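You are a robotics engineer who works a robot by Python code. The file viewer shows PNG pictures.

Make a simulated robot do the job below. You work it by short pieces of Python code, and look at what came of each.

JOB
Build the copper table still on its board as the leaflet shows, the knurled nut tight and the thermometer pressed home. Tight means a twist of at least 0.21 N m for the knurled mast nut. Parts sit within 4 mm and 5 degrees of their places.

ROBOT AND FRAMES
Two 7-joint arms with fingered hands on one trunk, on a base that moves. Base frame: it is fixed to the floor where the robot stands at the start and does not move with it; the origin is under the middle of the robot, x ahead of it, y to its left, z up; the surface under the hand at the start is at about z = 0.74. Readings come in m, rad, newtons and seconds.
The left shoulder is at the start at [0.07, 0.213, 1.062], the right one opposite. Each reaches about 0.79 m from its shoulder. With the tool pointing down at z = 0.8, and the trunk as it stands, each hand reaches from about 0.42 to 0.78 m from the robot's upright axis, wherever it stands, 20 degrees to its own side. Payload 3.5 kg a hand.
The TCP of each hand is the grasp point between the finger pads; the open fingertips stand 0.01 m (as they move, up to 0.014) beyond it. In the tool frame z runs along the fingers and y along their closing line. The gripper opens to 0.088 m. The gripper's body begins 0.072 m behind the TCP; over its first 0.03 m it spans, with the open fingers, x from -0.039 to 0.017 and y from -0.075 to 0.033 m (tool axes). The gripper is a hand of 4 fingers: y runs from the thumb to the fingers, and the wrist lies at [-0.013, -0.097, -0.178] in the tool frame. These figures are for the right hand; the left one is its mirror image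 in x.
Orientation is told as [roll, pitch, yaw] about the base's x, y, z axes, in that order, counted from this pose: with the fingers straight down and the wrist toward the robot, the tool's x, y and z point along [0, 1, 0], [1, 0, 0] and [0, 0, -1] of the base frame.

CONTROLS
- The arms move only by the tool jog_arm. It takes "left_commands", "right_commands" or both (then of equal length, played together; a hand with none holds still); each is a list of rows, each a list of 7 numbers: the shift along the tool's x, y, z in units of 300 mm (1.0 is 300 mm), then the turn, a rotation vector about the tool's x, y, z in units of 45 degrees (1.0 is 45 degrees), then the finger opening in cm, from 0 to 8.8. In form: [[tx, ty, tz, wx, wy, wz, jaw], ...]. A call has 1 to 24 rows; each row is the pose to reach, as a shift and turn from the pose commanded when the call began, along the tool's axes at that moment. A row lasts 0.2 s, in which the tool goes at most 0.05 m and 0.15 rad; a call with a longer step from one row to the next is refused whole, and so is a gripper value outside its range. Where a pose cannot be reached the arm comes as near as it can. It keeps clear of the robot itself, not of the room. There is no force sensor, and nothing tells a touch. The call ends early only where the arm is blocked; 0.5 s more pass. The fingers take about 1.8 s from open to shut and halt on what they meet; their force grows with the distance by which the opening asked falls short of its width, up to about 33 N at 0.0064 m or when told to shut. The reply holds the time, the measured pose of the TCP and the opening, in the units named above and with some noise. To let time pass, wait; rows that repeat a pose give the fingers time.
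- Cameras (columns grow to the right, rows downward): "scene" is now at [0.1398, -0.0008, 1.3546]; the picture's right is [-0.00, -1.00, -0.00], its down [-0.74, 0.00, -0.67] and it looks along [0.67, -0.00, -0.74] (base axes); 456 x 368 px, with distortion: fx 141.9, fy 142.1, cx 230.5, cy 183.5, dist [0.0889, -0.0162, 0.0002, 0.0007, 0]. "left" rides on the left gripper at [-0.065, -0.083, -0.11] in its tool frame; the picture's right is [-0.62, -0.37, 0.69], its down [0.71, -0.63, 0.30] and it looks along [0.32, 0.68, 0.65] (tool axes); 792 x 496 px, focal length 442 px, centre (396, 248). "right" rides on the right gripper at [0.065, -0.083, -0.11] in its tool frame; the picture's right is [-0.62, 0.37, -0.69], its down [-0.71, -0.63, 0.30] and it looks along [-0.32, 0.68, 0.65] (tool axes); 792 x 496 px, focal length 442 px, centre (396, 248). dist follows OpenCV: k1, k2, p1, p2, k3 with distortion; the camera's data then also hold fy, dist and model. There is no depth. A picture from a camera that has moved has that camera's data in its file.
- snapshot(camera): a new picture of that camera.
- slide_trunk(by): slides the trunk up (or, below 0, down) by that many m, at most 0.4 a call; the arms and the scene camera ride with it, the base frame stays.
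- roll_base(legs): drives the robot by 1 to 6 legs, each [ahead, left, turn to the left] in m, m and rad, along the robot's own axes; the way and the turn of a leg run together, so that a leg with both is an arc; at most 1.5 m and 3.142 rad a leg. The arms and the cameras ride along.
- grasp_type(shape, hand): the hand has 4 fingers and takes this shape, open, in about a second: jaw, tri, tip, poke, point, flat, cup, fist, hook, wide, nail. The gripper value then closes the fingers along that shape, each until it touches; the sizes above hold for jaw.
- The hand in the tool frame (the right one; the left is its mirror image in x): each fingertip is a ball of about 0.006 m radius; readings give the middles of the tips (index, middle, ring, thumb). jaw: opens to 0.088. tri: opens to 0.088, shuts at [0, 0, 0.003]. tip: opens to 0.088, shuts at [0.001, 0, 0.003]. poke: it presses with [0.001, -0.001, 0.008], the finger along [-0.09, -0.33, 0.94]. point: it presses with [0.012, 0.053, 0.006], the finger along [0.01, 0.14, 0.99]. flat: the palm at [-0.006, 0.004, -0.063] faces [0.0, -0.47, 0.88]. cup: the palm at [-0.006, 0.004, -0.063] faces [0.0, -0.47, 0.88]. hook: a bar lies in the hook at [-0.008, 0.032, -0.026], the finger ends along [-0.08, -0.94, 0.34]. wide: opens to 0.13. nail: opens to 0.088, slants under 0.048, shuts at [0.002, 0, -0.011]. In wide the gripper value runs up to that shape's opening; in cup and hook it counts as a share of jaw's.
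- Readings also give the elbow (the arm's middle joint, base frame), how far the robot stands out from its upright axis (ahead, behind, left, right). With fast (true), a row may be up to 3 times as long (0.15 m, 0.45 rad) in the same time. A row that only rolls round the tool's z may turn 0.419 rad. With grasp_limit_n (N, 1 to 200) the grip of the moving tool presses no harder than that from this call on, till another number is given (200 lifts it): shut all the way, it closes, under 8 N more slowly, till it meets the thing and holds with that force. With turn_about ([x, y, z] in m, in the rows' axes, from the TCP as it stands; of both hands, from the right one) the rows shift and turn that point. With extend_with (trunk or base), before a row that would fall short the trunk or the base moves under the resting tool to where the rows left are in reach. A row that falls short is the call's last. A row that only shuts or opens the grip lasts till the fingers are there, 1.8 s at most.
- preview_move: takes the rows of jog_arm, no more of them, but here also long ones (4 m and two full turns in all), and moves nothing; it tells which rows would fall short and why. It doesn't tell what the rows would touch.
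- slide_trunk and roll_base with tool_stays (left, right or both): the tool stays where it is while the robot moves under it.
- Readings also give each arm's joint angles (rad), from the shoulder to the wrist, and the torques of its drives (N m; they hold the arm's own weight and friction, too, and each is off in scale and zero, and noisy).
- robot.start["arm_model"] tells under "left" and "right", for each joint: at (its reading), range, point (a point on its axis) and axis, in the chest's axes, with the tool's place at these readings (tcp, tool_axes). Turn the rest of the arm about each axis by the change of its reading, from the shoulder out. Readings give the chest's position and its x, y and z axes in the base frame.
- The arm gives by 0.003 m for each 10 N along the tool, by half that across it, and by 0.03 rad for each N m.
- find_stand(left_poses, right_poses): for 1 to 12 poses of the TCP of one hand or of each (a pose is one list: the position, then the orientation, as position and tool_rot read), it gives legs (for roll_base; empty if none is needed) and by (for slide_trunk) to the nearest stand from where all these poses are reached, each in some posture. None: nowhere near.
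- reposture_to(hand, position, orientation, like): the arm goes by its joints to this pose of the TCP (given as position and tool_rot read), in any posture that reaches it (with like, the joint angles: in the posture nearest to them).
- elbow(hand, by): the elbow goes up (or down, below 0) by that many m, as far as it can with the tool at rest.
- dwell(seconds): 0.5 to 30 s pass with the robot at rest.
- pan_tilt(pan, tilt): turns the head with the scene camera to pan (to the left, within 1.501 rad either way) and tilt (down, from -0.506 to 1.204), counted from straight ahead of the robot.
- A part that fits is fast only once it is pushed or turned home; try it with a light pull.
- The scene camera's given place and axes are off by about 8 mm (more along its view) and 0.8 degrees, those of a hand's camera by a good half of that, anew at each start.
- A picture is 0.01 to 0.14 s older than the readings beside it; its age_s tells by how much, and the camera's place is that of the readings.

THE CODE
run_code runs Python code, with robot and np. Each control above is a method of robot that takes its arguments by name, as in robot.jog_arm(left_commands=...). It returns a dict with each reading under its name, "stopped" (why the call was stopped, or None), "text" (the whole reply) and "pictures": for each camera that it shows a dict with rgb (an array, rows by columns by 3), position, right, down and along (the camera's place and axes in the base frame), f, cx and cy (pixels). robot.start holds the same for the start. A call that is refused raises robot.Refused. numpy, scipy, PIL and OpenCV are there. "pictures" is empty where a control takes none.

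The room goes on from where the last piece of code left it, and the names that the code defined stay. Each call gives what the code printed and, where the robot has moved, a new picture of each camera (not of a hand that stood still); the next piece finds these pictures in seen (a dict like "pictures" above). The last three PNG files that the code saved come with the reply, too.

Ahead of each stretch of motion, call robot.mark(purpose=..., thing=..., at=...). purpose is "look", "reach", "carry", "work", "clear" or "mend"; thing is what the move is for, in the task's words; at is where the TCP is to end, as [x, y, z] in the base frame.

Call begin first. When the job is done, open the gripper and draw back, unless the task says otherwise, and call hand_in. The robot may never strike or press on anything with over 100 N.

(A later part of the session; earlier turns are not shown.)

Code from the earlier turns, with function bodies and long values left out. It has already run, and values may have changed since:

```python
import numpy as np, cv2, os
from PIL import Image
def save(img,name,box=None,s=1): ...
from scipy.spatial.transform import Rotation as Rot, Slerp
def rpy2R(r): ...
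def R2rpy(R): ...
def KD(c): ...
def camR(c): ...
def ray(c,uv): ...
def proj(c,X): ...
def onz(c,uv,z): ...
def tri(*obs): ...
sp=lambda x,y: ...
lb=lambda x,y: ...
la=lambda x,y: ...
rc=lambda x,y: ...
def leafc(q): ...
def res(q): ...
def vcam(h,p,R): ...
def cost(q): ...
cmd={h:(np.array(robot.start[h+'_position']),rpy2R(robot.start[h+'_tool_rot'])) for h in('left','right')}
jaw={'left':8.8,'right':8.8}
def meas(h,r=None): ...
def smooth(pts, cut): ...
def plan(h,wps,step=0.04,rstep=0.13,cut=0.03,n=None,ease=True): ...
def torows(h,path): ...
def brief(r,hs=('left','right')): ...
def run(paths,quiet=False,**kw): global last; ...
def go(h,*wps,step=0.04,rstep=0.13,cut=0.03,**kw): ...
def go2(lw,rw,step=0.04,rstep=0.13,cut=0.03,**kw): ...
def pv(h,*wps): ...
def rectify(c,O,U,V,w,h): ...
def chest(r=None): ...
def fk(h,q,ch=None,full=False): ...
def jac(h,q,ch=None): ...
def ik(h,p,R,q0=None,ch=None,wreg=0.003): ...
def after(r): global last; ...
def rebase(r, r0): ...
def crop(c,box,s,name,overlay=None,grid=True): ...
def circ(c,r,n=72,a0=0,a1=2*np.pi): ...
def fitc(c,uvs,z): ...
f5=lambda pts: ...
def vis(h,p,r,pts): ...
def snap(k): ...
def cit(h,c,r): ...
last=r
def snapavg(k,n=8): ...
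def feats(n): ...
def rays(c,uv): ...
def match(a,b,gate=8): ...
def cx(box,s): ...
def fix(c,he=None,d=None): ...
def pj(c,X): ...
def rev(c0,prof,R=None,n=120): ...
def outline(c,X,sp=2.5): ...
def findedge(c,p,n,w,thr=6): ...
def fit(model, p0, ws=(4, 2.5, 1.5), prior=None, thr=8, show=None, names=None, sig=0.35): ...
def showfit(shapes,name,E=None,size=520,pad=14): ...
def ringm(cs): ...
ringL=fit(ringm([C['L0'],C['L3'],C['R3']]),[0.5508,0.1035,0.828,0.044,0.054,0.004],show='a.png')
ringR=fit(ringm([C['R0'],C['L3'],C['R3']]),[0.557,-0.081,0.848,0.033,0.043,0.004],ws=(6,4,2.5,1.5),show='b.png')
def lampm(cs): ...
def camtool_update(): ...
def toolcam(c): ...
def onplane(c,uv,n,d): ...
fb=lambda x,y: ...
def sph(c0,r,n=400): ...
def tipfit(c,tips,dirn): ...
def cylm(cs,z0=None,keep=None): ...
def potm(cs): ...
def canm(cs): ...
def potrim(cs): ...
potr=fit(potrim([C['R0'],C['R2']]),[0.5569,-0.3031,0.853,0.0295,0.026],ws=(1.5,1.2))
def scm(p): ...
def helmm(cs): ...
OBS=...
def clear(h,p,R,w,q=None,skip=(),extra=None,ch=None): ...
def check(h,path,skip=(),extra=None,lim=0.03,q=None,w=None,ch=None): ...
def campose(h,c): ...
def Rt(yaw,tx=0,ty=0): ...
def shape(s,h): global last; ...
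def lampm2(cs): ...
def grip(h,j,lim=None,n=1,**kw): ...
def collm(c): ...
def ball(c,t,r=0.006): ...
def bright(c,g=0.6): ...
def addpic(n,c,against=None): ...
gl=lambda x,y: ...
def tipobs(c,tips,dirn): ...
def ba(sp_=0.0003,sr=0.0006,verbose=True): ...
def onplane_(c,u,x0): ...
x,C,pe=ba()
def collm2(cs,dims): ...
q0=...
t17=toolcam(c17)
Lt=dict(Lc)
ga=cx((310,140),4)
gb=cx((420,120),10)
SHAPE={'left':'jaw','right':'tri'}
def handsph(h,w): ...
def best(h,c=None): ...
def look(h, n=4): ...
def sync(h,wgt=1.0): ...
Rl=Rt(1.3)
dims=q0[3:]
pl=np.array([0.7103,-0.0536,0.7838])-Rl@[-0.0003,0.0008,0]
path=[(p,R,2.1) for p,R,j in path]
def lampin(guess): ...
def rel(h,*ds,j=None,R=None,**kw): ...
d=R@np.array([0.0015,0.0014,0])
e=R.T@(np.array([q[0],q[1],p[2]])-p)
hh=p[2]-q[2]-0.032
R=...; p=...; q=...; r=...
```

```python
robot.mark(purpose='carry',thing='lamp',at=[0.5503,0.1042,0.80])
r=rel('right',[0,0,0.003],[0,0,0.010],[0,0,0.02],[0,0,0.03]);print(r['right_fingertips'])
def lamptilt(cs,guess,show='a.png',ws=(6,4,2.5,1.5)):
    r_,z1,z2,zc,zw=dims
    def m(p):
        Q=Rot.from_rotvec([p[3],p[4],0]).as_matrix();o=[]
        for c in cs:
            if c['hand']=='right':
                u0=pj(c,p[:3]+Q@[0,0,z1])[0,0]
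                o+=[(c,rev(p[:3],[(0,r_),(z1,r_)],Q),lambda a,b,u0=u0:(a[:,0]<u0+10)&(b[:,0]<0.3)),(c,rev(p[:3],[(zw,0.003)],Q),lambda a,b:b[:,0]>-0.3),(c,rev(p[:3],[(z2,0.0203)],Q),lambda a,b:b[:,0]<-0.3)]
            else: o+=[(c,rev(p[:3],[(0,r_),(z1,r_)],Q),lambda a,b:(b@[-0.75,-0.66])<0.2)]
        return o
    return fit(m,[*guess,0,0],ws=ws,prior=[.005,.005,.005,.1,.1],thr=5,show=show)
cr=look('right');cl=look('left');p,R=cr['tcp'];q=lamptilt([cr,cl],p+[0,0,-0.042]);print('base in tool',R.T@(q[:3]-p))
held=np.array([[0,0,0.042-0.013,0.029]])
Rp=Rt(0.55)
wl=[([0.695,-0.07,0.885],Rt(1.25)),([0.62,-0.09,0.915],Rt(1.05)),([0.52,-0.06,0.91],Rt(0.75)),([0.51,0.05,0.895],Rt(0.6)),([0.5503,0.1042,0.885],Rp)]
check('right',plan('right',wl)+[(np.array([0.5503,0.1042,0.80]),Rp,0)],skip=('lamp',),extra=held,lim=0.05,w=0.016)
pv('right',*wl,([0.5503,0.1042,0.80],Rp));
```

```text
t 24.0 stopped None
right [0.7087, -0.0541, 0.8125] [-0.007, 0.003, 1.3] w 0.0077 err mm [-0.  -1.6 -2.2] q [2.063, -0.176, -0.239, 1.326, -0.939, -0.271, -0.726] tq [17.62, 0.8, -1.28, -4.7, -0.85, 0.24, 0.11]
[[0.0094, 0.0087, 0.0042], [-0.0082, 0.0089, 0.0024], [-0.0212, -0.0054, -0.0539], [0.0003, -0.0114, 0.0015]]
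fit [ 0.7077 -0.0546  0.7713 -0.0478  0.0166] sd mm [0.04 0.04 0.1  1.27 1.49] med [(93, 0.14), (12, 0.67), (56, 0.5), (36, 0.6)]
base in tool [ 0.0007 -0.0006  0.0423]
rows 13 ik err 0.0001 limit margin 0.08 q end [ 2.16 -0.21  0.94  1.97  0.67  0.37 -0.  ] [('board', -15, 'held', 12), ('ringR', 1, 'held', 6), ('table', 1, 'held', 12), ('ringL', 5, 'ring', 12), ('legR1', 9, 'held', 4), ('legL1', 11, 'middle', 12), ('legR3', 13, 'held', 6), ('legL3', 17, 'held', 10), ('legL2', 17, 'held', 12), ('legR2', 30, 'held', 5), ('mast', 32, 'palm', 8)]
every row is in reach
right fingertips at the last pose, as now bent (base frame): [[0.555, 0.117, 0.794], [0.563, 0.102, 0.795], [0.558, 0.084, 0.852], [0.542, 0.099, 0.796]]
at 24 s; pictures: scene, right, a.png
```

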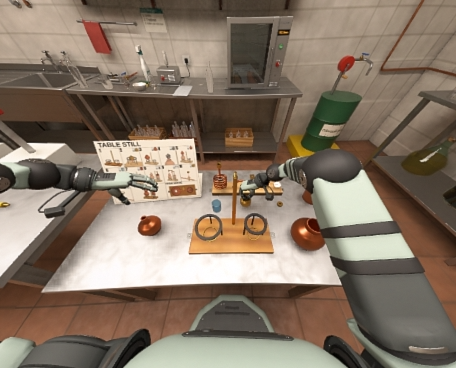

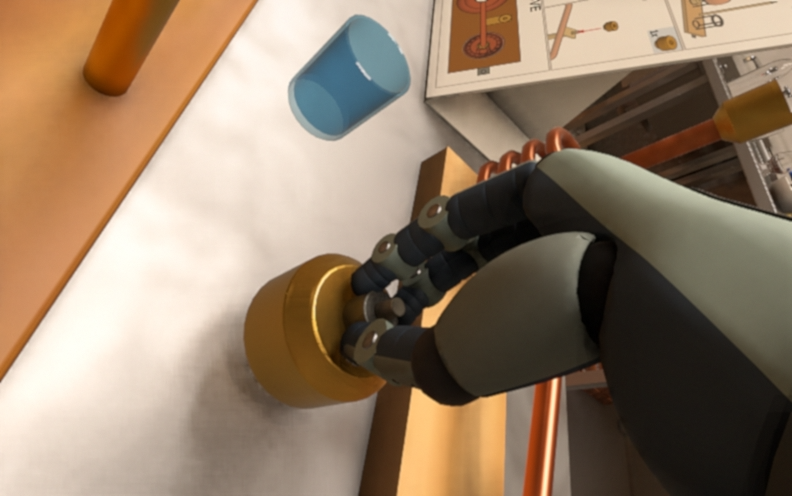

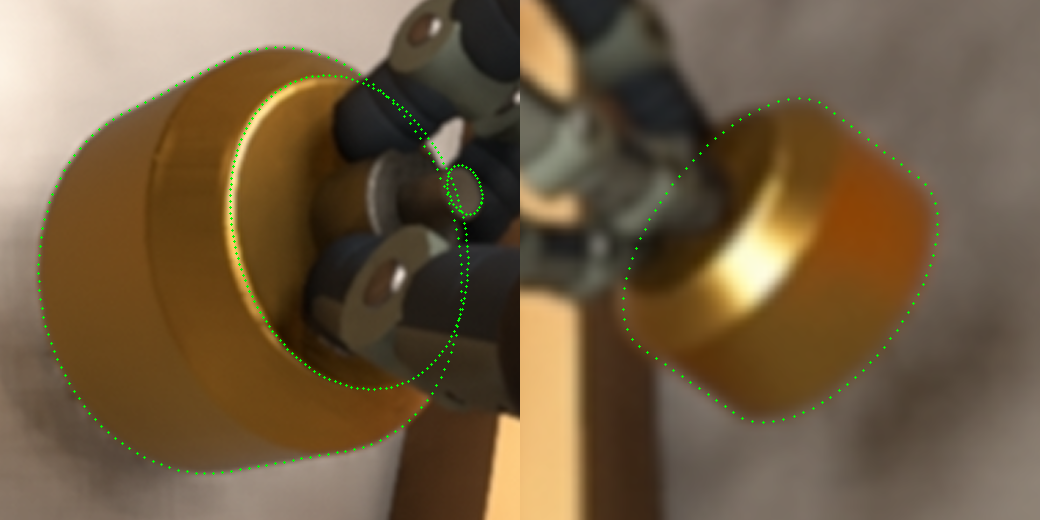

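```python
wl=[([0.70,-0.065,0.895],Rt(1.25)),([0.62,-0.092,0.922],Rt(1.05)),([0.52,-0.06,0.915],Rt(0.75)),([0.51,0.05,0.897],Rt(0.6)),([0.5503,0.1042,0.882],Rp)]
r=go('right',*wl,step=0.028);print(r['right_fingertips'])
cr=look('right');cl=look('left');p,R=cr['tcp'];q=lamptilt([cr,cl],p+[0,0,-0.042]);print('tcp',p,'base in tool',R.T@(q[:3]-p));sync('right',0)
crop(cl,(400,0,792,330),3,'b.png');
```

```text
t 27.9 stopped None
right [0.552, 0.1036, 0.8807] [-0.005, 0.0, 0.555] w 0.0066 err mm [ 1.7 -0.6 -1.3] q [2.55, -0.23, 0.894, 2.032, 0.456, 0.119, 0.108] tq [10.77, 6.07, 1.07, -4.54, -0.06, 0.58, 0.06]
[[0.0066, 0.0089, 0.0036], [-0.0082, 0.0089, 0.0024], [-0.0218, -0.0033, -0.0553], [0.0001, -0.0111, 0.0029]]
fit [0.5504 0.1029 0.8389 0.0113 0.0557] sd mm [0.04 0.03 0.08 1.29 1.31] med [(93, 0.28), (10, 1.88), (56, 0.24), (62, 0.71)]
tcp [0.5515 0.1027 0.8812] base in tool [ 0.001  -0.0008  0.0423]
sync right [ 1.2 -1.5 -0.8] [-4.3 -2.2  4.9]
at 28 s; pictures: scene, right, a.png, b.png
```

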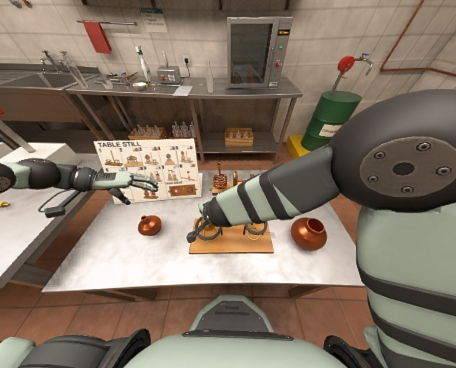

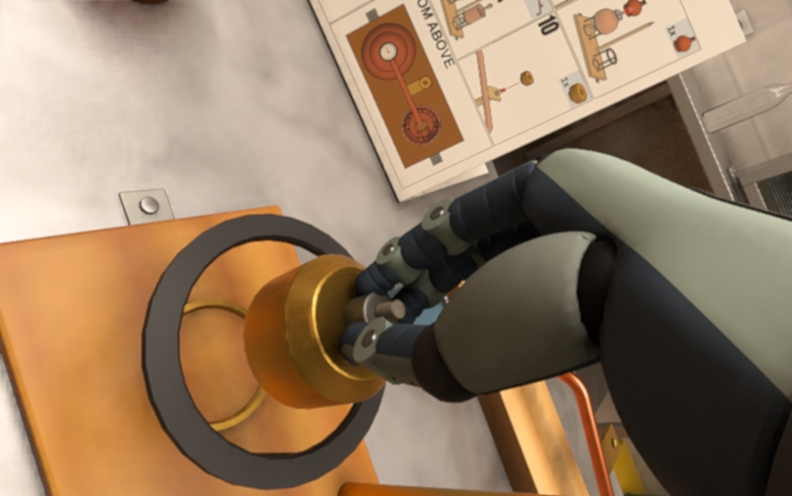

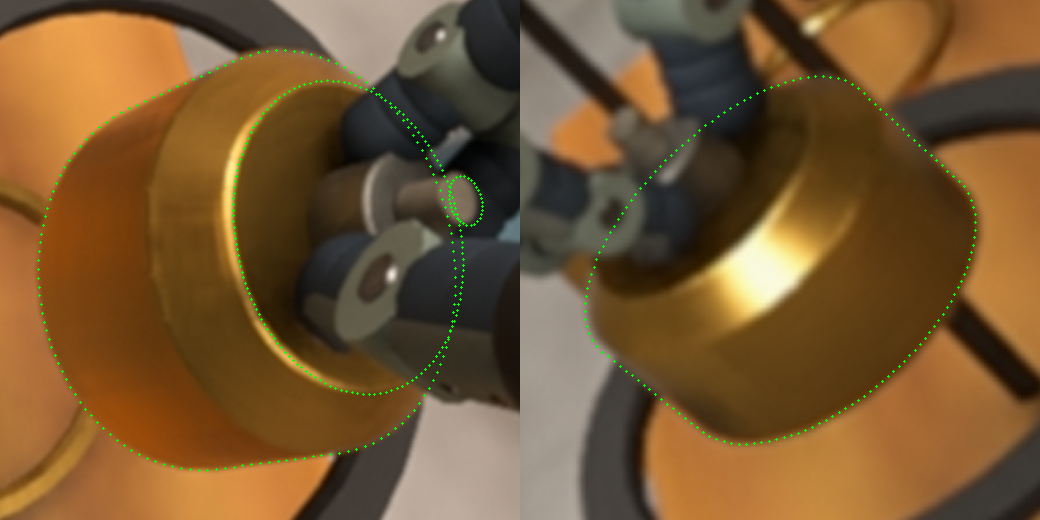

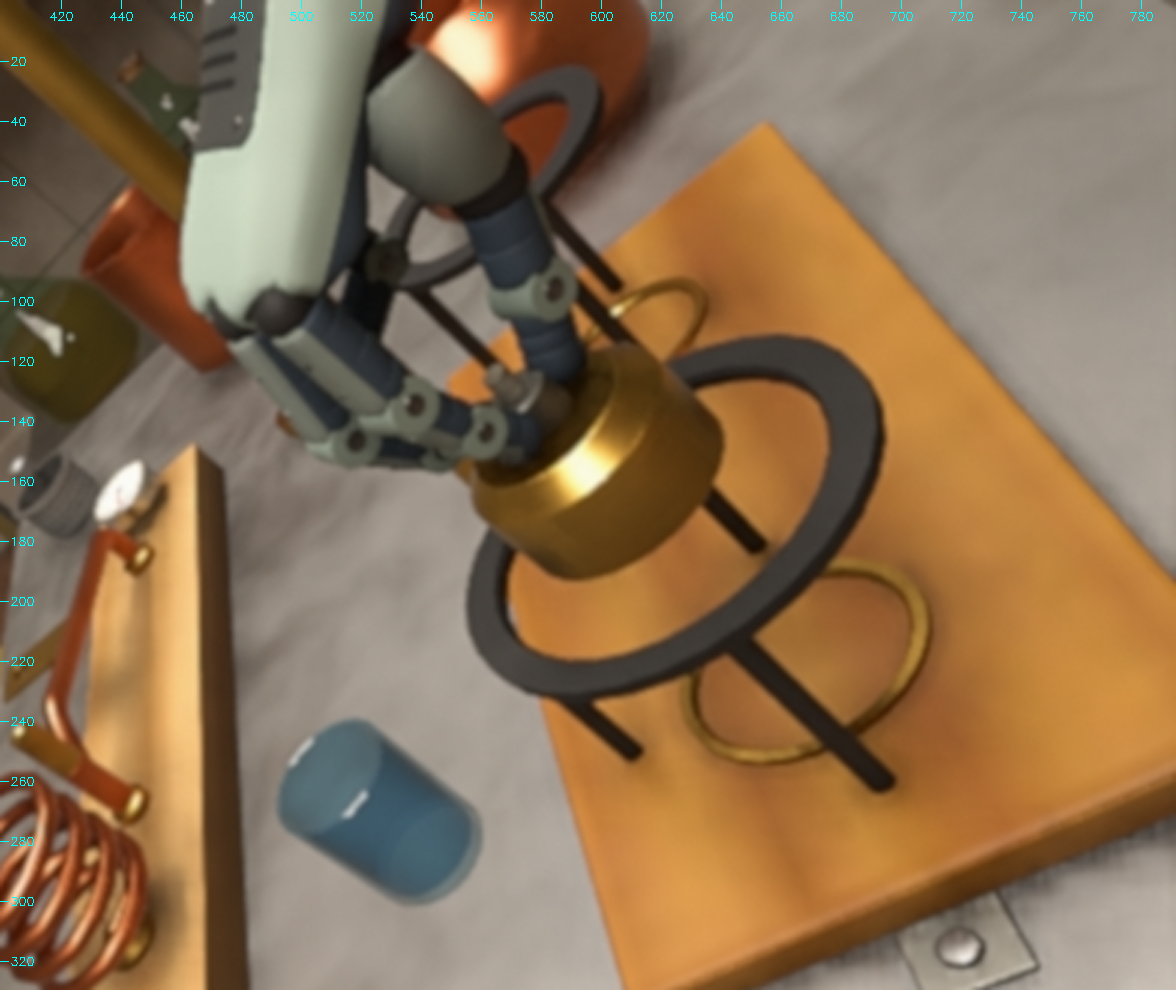

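```python
R7=cr
def ringxy(cs,ring,keep=None):
    def m(p):
        o=[]
        for c in cs: o+=[(c,rev(p[:2],[(p[2],ring[4]),(p[2]-.0038,ring[4])]),keep),(c,[circ([p[0],p[1],p[2]],ring[3],120),circ([p[0],p[1],p[2]-.0038],ring[3],120)],keep)]
        return o
    return m
ringL=fit(ringm([C['L0'],C['L3'],C['R3']]),ringL);ringR=fit(ringm([C['R0'],C['L3'],C['R3']]),ringR)
a=fit(ringxy([cr],ringL,lambda a,b:a[:,0]<320),ringL[:3],prior=[.01,.01,.01]);b=fit(ringxy([cl],ringL),ringL[:3],prior=[.01,.01,.001])
def brassm(cs):
    def m(p):
        x,y,z,ri,ro=p;o=[]
        for c in cs: o+=[(c,circ([x,y,z],ri),None),(c,circ([x,y,z],ro),None)]
        return o
    return m
brassL=fit(brassm([C['L0'],C['L3'],C['R3']]),[*ringL[:2],0.758,0.029,0.033],ws=(2,1.5,1.2),show='a.png')
brassR=fit(brassm([C['L3'],C['R3']]),[*ringR[:2],0.758,0.0245,0.0285],ws=(2,1.5,1.2),show='b.png')
crop(cr,(160,280,290,450),6,'c.png',[circ(brassL[:3],brassL[3],60),circ(brassL[:3],brassL[4],60)]);
```

```text
fit [0.5501 0.104  0.829  0.0436 0.0543 0.0034] sd mm [0.02 0.02 0.05 0.03 0.02 0.07] med [(150, 0.12), (132, 0.15), (143, 0.31), (124, 0.12), (111, 0.23), (104, 0.18)]
fit [ 0.5565 -0.0808  0.8499  0.034   0.0444  0.0045] sd mm [0.02 0.03 0.05 0.03 0.03 0.09] med [(48, 0.37), (33, 0.19), (83, 0.21), (65, 0.19), (146, 0.15), (133, 0.26)]
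fit [0.5503 0.1042 0.8292] sd mm [0.02 0.02 0.07] med [(96, 0.23), (91, 0.17)]
fit [0.5496 0.1043 0.8296] sd mm [0.04 0.16 0.14] med [(122, 0.28), (101, 0.37)]
fit [0.5502 0.1038 0.759  0.0297 0.0331] sd mm [0.03 0.03 0.04 0.03 0.03] med [(82, 0.08), (92, 0.1), (64, 0.26), (62, 0.28), (53, 0.16), (71, 0.16)]
fit [ 0.5566 -0.0808  0.7589  0.0246  0.0281] sd mm [0.03 0.04 0.07 0.03 0.03] med [(40, 0.63), (48, 0.59), (71, 0.13), (82, 0.14)]
at 28 s; pictures: a.png, b.png, c.png
```

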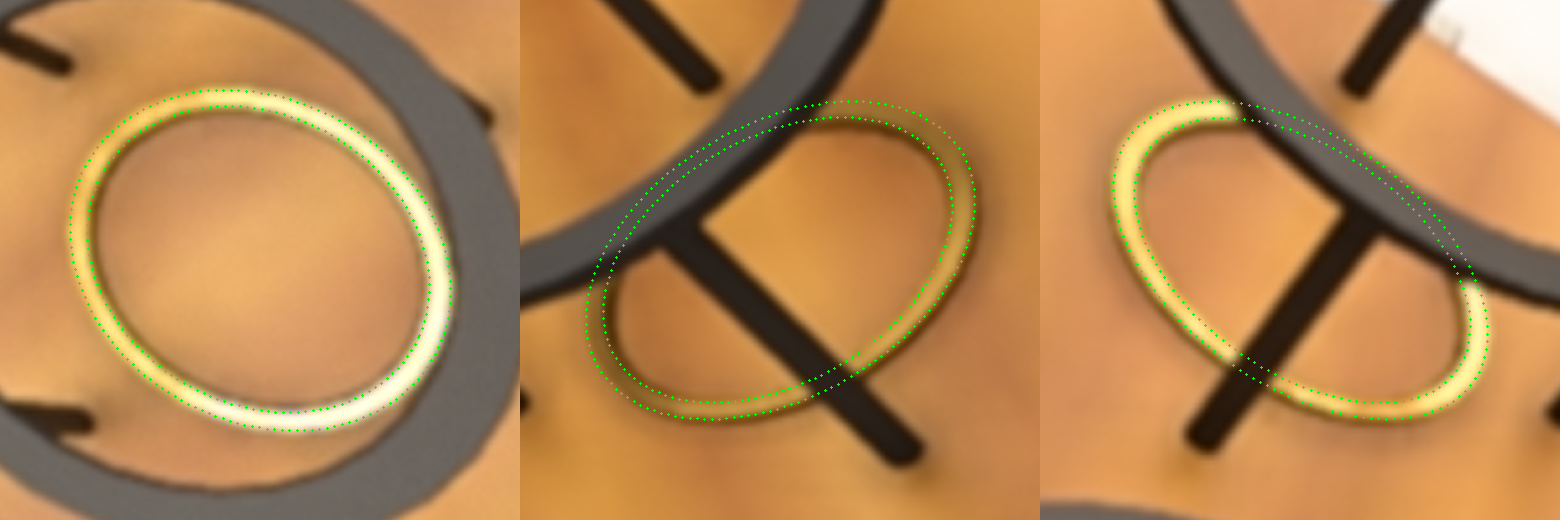

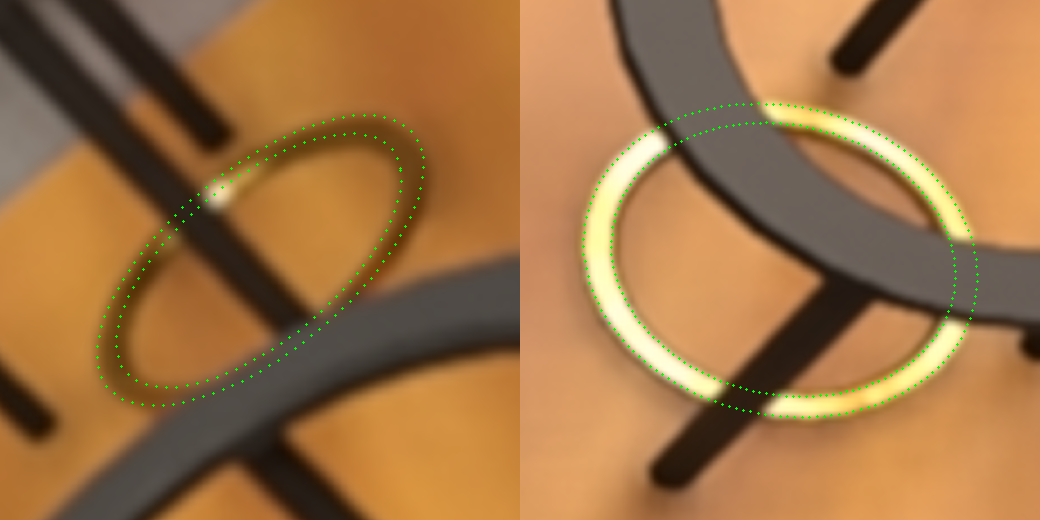

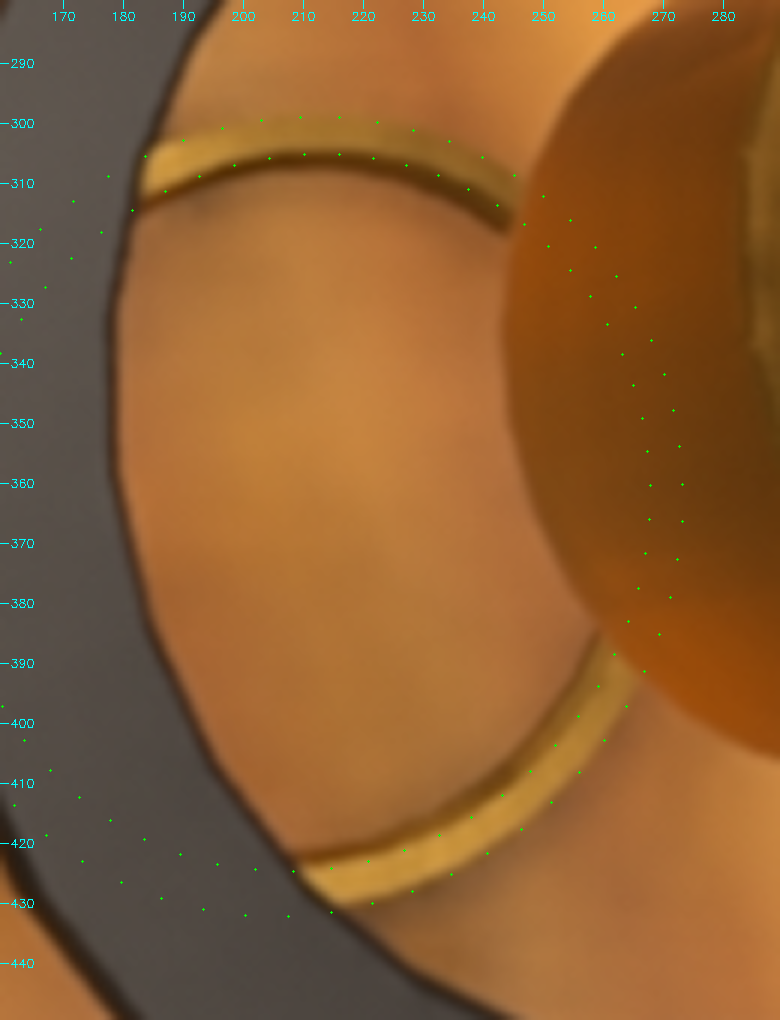

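```python
AL=np.array([0.5502,0.1040]);AR=np.array([0.5565,-0.0808])
d=np.r_[AL-q[:2],0]
r=rel('right',*[d+[0,0,-z] for z in(0.008,0.022,0.038,0.052,0.063,0.071,0.0755)]);print(r['right_fingertips'])
cr=look('right');cl=look('left');p,R=cr['tcp'];q=lamptilt([cr,cl],p+R@[0.001,-0.0008,0.0423],ws=(3,2,1.5));print('tcp',p,'base in tool',R.T@(q[:3]-p))
Image.fromarray(np.hstack([crop(cl,(540,80,740,280),4,None),crop(cr,(200,230,400,430),4,None)])).save('b.png')
```

```text
t 29.8 stopped None
right [0.55, 0.1044, 0.8038] [-0.005, 0.002, 0.547] w 0.0066 err mm [-0.1 -0.9 -2.7] q [2.229, -0.246, 0.906, 1.979, 0.621, 0.339, 0.042] tq [11.95, 4.63, 2.49, -3.39, -0.02, 0.57, 0.1]
[[0.0066, 0.0089, 0.0036], [-0.0082, 0.0089, 0.0024], [-0.0218, -0.0033, -0.0553], [-0.0015, -0.0111, 0.0033]]
fit [ 0.5498  0.1035  0.7621 -0.0126  0.0252] sd mm [0.06 0.06 0.11 1.73 1.42] med [(50, 0.22), (11, 1.05), (52, 0.25), (51, 0.96)]
tcp [0.5506 0.1039 0.8044] base in tool [ 0.0003 -0.0008  0.0423]
at 30 s; pictures: scene, right, a.png, b.png
```

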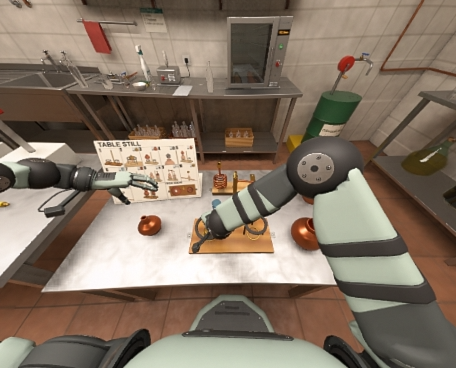

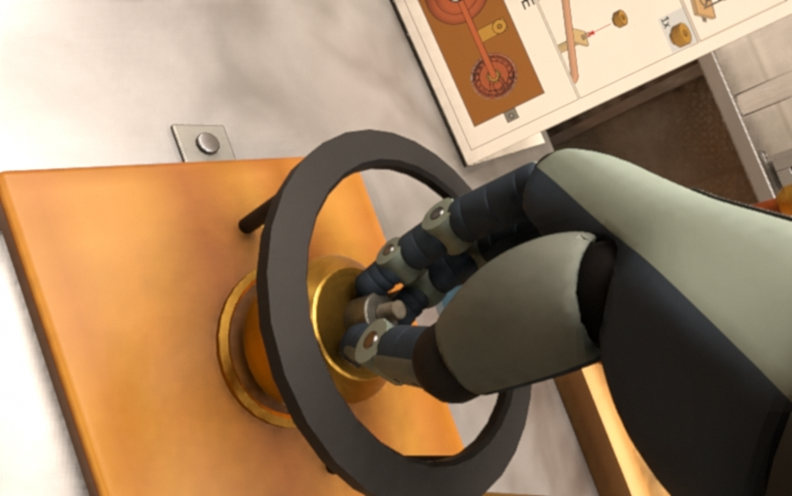

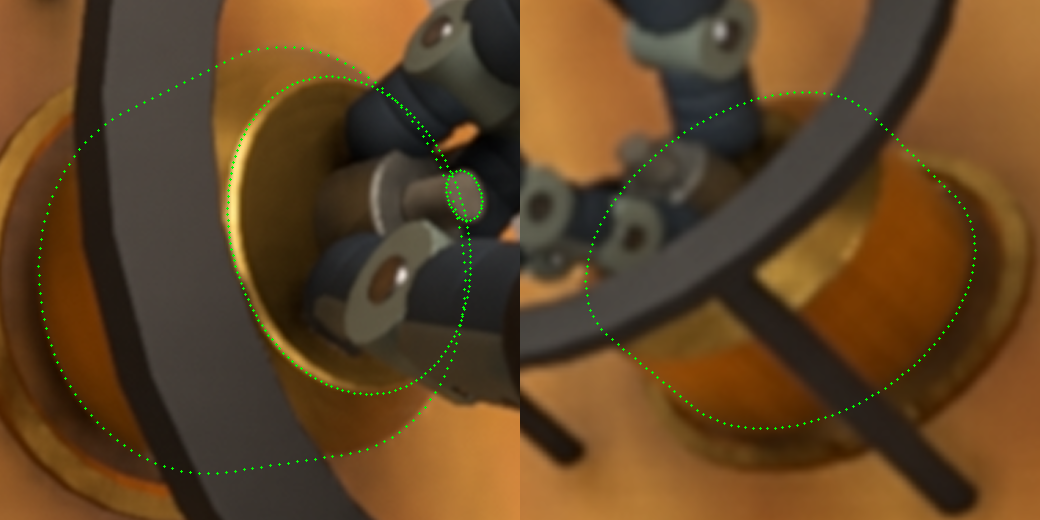

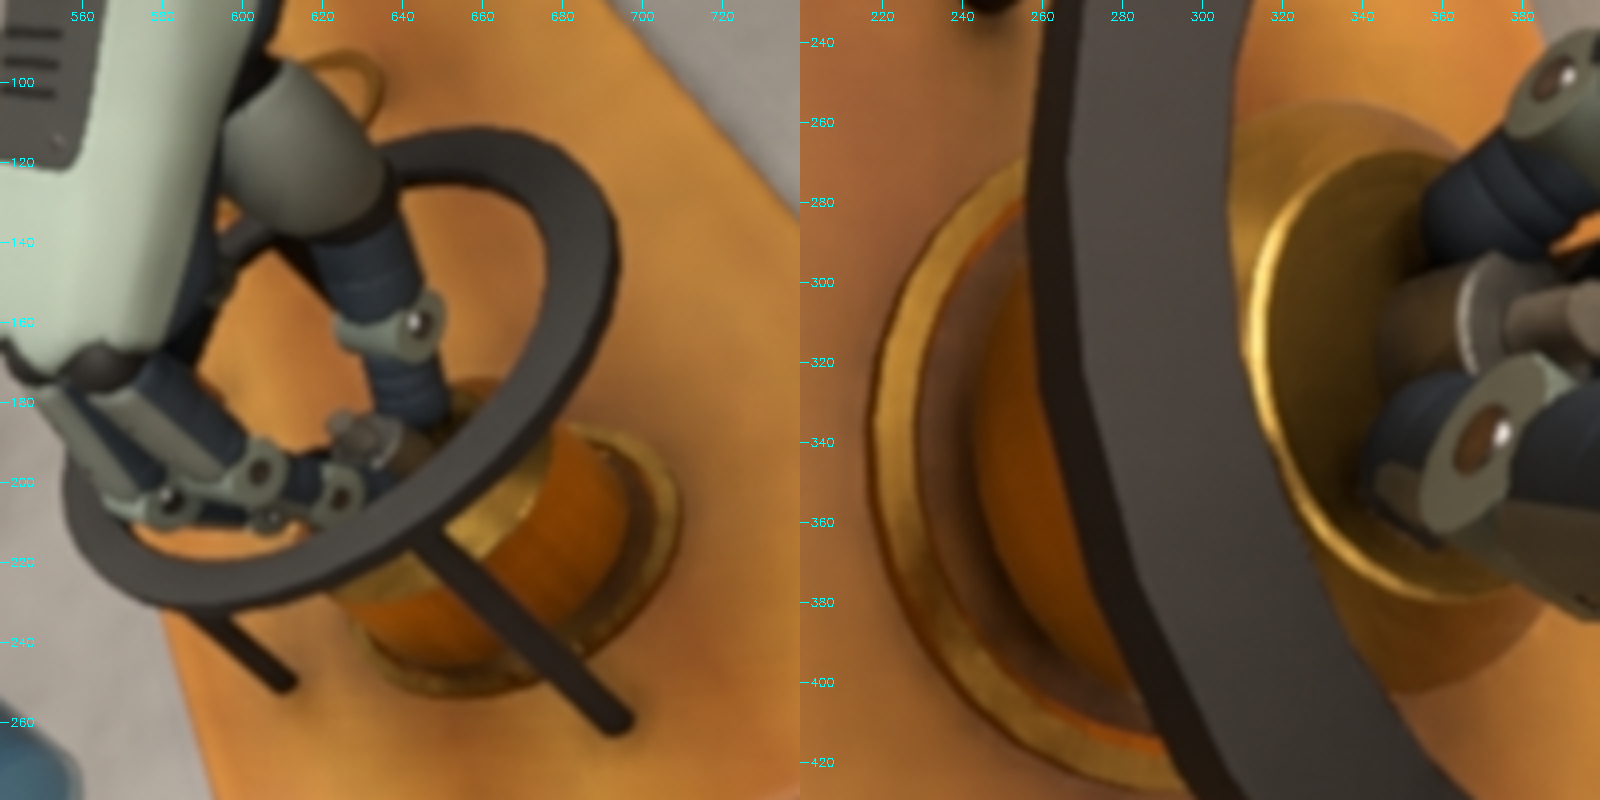

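```python
r=rel('right',[0.0003,0.0004,-0.003],[0.0003,0.0004,-0.0056])
robot.mark(purpose='clear',thing='lamp',at=[0.55,0.104,0.87])
r=grip('right',2.2)
cr=look('right');cl=look('left');p,R=cr['tcp'];q=lamptilt([cr,cl],[*AL,0.757],ws=(3,2,1.5));print('tcp',p)
Image.fromarray(np.hstack([crop(cl,(540,80,740,280),4,None),crop(cr,(200,230,400,430),4,None)])).save('b.png')
```

```text
t 30.3 stopped None
right [0.552, 0.1067, 0.8004] [-0.005, 0.0, 0.547] w 0.0065 err mm [ 1.6  1.  -0.5] q [2.182, -0.223, 0.935, 1.969, 0.67, 0.358, 0.016] tq [11.93, 4.13, 2.68, -3.25, 0.12, 0.63, 0.11]
t 31.8 stopped None
right [0.5462, 0.1026, 0.7982] [-0.004, 0.001, 0.545] w 0.0241 err mm [-4.2 -3.1 -2.7] q [2.178, -0.229, 0.932, 1.977, 0.674, 0.367, 0.026] tq [14.44, 5.63, 3.13, -7.0, -0.04, 2.11, 0.09]
[[0.008, 0.0176, 0.0033], [-0.0075, 0.0145, 0.0024], [-0.0206, -0.0051, -0.046], [-0.0001, -0.0176, 0.0016]]
fit [0.5505 0.1048 0.7564 0.004  0.0291] sd mm [0.05 0.04 0.11 1.73 3.  ] med [(58, 0.15), (11, 0.12), (7, 1.21), (49, 0.86)]
tcp [0.5473 0.1023 0.7991]
at 32 s; pictures: scene, right, a.png, b.png
```

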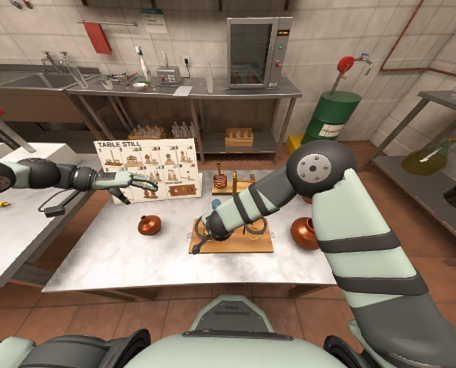

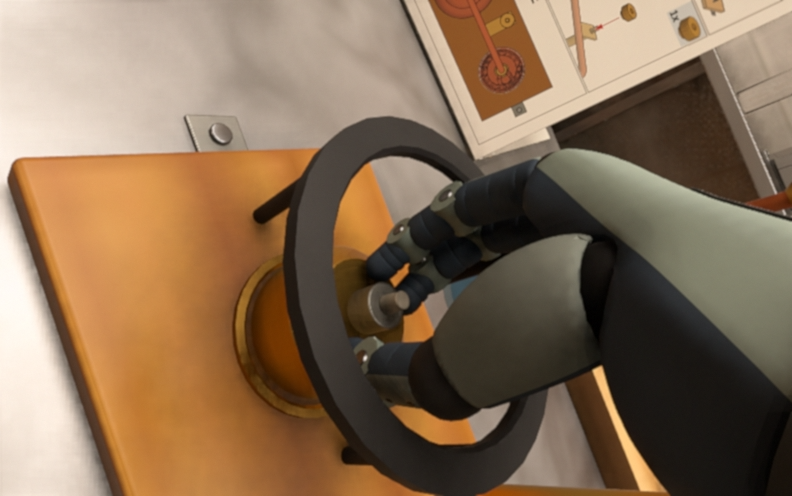

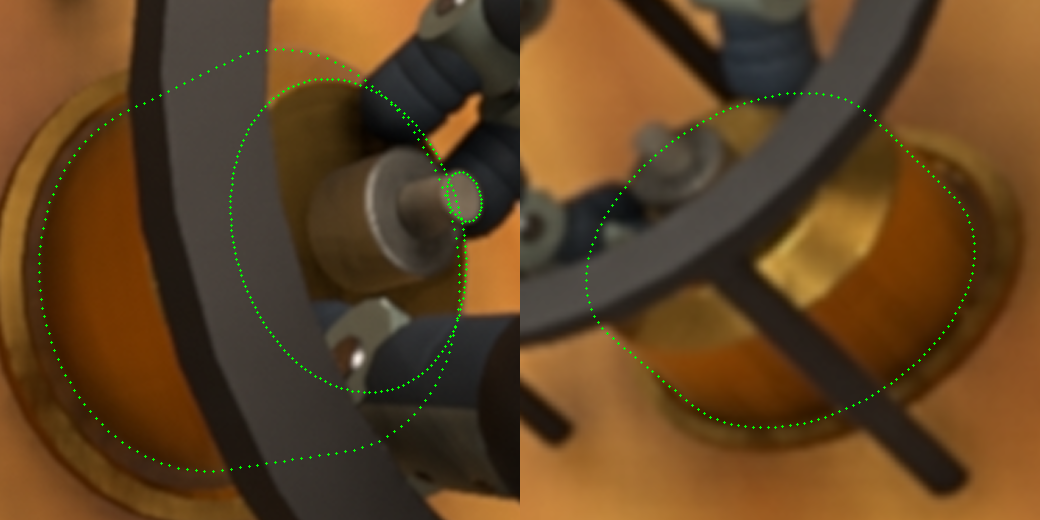

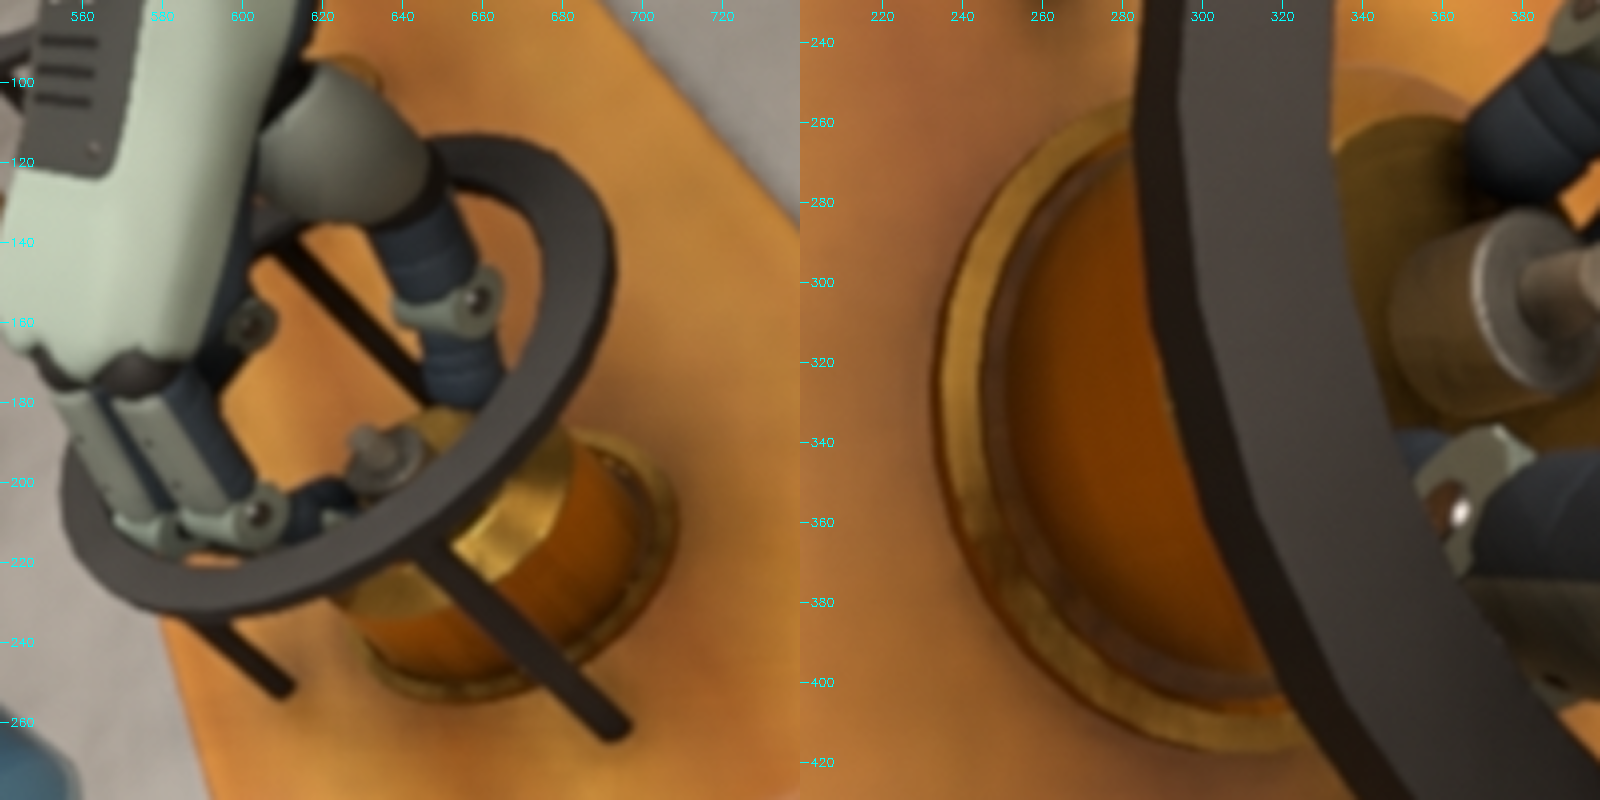

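```python
potr=fit(potrim([C['R0'],C['R2']]),potr,ws=(1.5,1.2))
OBS['lamp']=(*AL,0,0.027,0.757,0.79)
p0=cmd['right'][0]+[-0.003,-0.0022,0]
up=[(p0+[0,0,z],Rp,2.2) for z in(0.004,0.014,0.03,0.055)]
r=run({'right':up})
Rg=Rt(0.45);pp=np.array([potr[0],potr[1],0.885])
w=[([0.54,0.09,0.895],Rp,3),([0.515,0.0,0.925],Rt(0.55),6),([0.55,-0.25,0.925],Rg,7.6),(pp+[0,0,0.025],Rg,7.6),(pp,Rg,7.6)]
check('right',plan('right',w),lim=0.04)
```

```text
fit [ 0.5587 -0.3031  0.8511  0.0295  0.026 ] sd mm [0.04 0.03 0.15 0.02 0.02] med [(76, 0.1), (68, 0.24), (104, 0.11), (103, 0.14)]
t 33.1 stopped None
right [0.5489, 0.1042, 0.8547] [-0.006, 0.0, 0.547] w 0.024 err mm [ 1.5  0.7 -1.2] q [2.304, -0.143, 1.042, 2.014, 0.726, 0.236, 0.024] tq [11.04, 4.82, 2.78, -3.68, -0.06, 0.3, -0.01]
rows 13 ik err 0.0002 limit margin 0.01 q end [ 2.29  1.52  1.09  2.26  1.12  0.01 -1.25] [('mast', 23, 'palm', 2), ('potneck', 27, 'thumb', 12), ('ringL', 39, 'thumb', 0)]
at 33 s; pictures: scene, right
```

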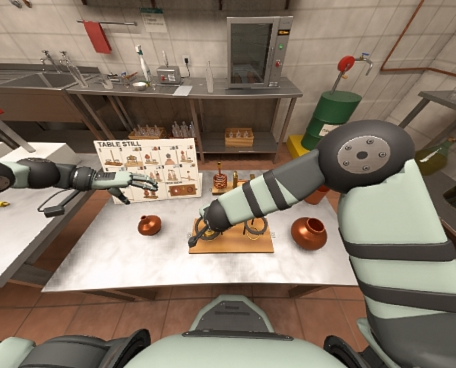

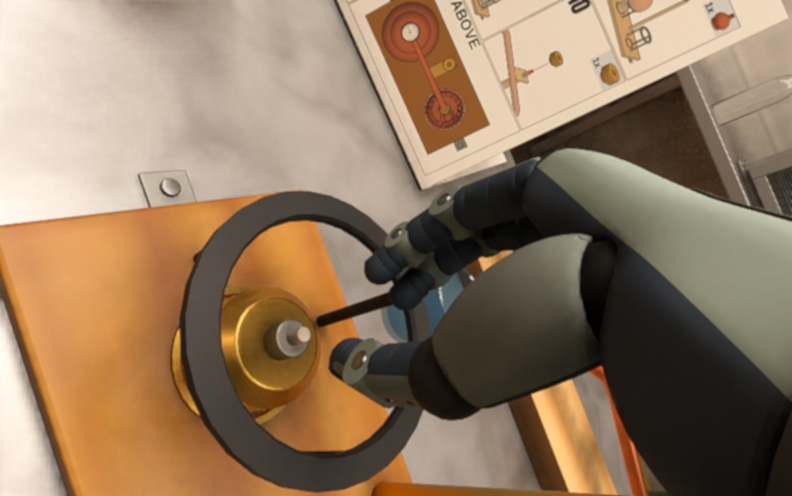

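```python
cr=look('right');cl=look('left');R8=cr
def lampchk(p):
    return [(cr,rev((*p[:2],p[2]),[(0.0507,0.003)]),None),(cr,rev((*p[:2],p[2]),[(0.032,0.0203)]),lambda a,b:a[:,0]>225),(cl,rev((*p[:2],p[2]),[(0,0.0267),(0.0247,0.0267)]),lambda a,b:(b@[-0.75,-0.66])<0.2),(cl,rev((*p[:2],p[2]),[(0.0507,0.003)]),None)]
q=fit(lampchk,[*AL,0.757],ws=(3,2,1.5),show='a.png')
pv('right',*w,(pp+[0,0,-0.04],Rg));
for yaw in(0,0.2,0.45,0.7):
    print(yaw,ik('right',pp+[0,0,-0.04],Rt(yaw),[2.4,0.2,-0.3,2.2,-0.4,0.15,-0.6]))
```

```text
fit [0.5508 0.1053 0.757 ] sd mm [0.06 0.03 0.1 ] med [(18, 0.38), (111, 0.27), (39, 0.97), (9, 0.54)]
every row is in reach
right fingertips at the last pose, as now bent (base frame): [[0.572, -0.289, 0.841], [0.579, -0.301, 0.841], [0.563, -0.324, 0.891], [0.543, -0.311, 0.842]]
0 (array([ 2.6163,  0.1555, -0.5074,  2.398 , -0.4355,  0.3612, -0.5074]), np.float64(3.931131577583279e-05), np.float64(0.11529876311697151))
0.2 (array([ 2.6303,  0.256 , -0.5457,  2.35  , -0.5171,  0.2393, -0.7771]), np.float64(1.856418748074881e-05), np.float64(0.16324784611694465))
0.45 (array([ 2.6376,  0.3508, -0.5652,  2.2704, -0.5733,  0.0521, -1.0362]), np.float64(3.821636694474818e-06), np.float64(0.24287397359595575))
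0.7 (array([ 2.6048,  0.3851, -0.5821,  2.1733, -0.6532, -0.1426, -1.2251]), np.float64(4.344348797254443e-06), np.float64(0.3399783906478939))
at 33 s; pictures: scene, a.png
```

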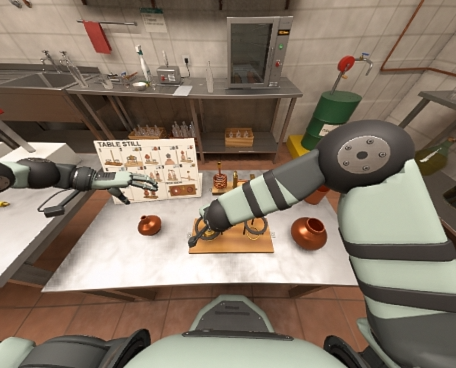

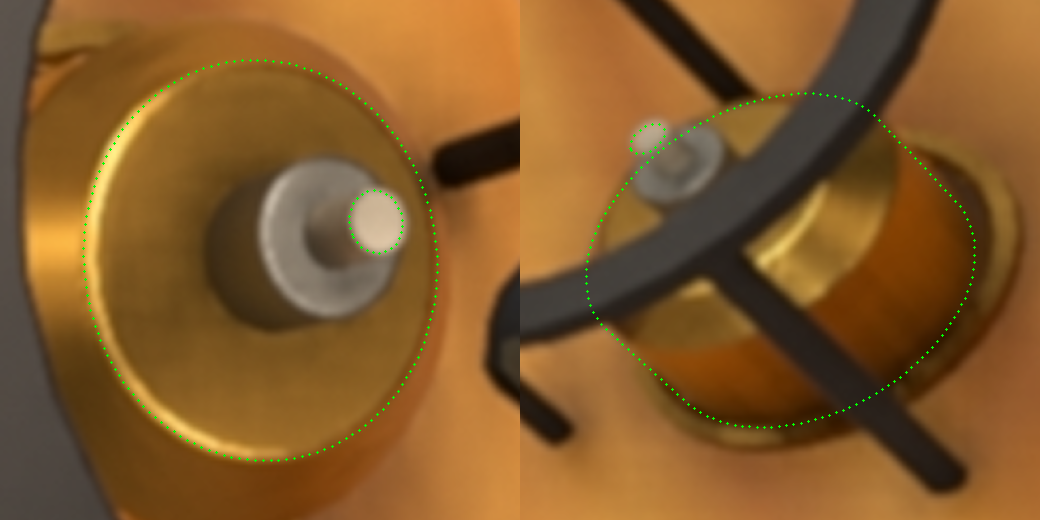

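```python
Rg=Rt(0.55);cmd['right']=(cmd['right'][0]+[0.001,0.0003,-0.001],cmd['right'][1])
w=[([0.535,0.085,0.895],Rg,3),([0.512,0.0,0.925],Rg,6),([0.55,-0.25,0.925],Rg,7.6),(pp+[0,0,0.02],Rg,7.6),(pp+[0,0,-0.005],Rg,7.6)]
robot.mark(purpose='reach',thing='pot',at=[0.5587,-0.3031,0.846])
def soft(path,k=2):
    # spread the last row over k+1 shrinking rows, so that the arm settles
    a,b=path[-2],path[-1];sl=Slerp([0,1],Rot.from_matrix([a[1],b[1]]))
    return path[:-1]+[(a[0]+(b[0]-a[0])*t,sl(t).as_matrix(),b[2]) for t in ([0.75,1] if k==1 else [0.6,0.9,1])]
def gos(h,*wps,step=0.04,rstep=0.13,cut=0.03,k=1,**kw):
    pth=plan(h,wps,step,rstep,cut)
    if len(pth)<2: pth=[(*cmd[h],jaw[h])]+pth;return run({h:soft(pth,k)[1:]},**kw)
    return run({h:soft(pth,k)},**kw)
r=gos('right',*w)
cr=look('right');cl=look('left');R9=cr;sync('right',0);print(r['right_fingertips'])
```

```text
t 36.9 stopped None
right [0.5582, -0.3015, 0.8785] [-0.002, -0.001, 0.548] w 0.0763 err mm [-0.5  1.6 -1.5] q [2.648, 1.504, 0.698, 2.238, 1.056, -0.045, -1.351] tq [6.44, -9.13, 5.12, -0.96, -1.1, 0.06, 0.07]
sync right [ 1.1  1.5 -1.1] [-0.8 -0.9 -2.8]
[[0.0079, 0.0442, 0.0042], [-0.0066, 0.0437, 0.0034], [-0.0206, -0.0051, -0.046], [0.0005, -0.0449, 0.0013]]
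at 37 s; pictures: scene, right
```

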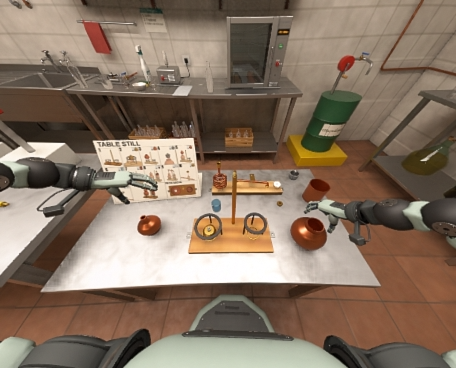

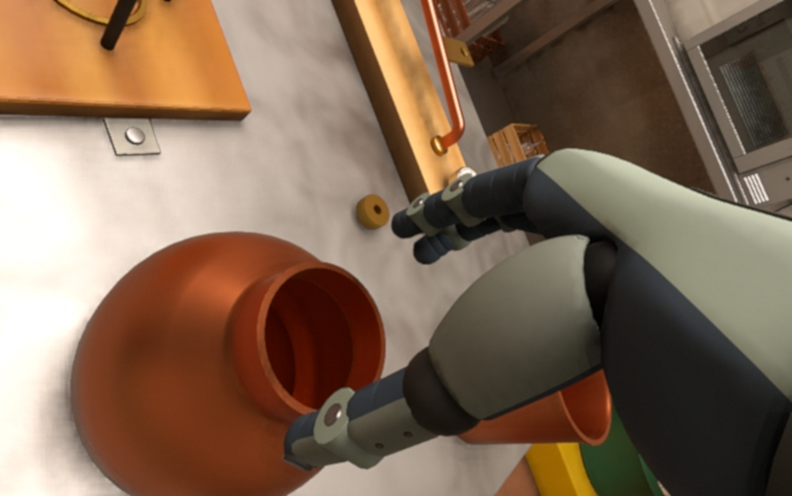

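```python
potr=fit(potrim([C['R0'],C['R2'],R9]),potr,ws=(4,2,1.5),thr=5)
q=fit(potrim([R9]),potr,ws=(2,1.5),thr=5,prior=[.01,.01,.0003,.001,.001])
crop(bright(R9,0.7),(50,210,410,496),4,'a.png',[circ(q[:3],q[3],60),circ(q[:3],q[4],60),(circ([*q[:2],0.833],q[3],60),(0,255,255)),(circ([*q[:2],0.79],0.063,60),(255,255,0))]);
```

```text
fit [ 0.5588 -0.3031  0.8507  0.0293  0.0264] sd mm [0.03 0.01 0.05 0.02 0.02] med [(74, 0.15), (69, 0.61), (104, 0.28), (106, 0.43), (126, 0.38), (137, 0.23)]
fit [ 0.5588 -0.3031  0.8507  0.0292  0.0264] sd mm [0.23 0.03 0.3  0.07 0.06] med [(128, 0.25), (137, 0.15)]
at 37 s; pictures: a.png
```

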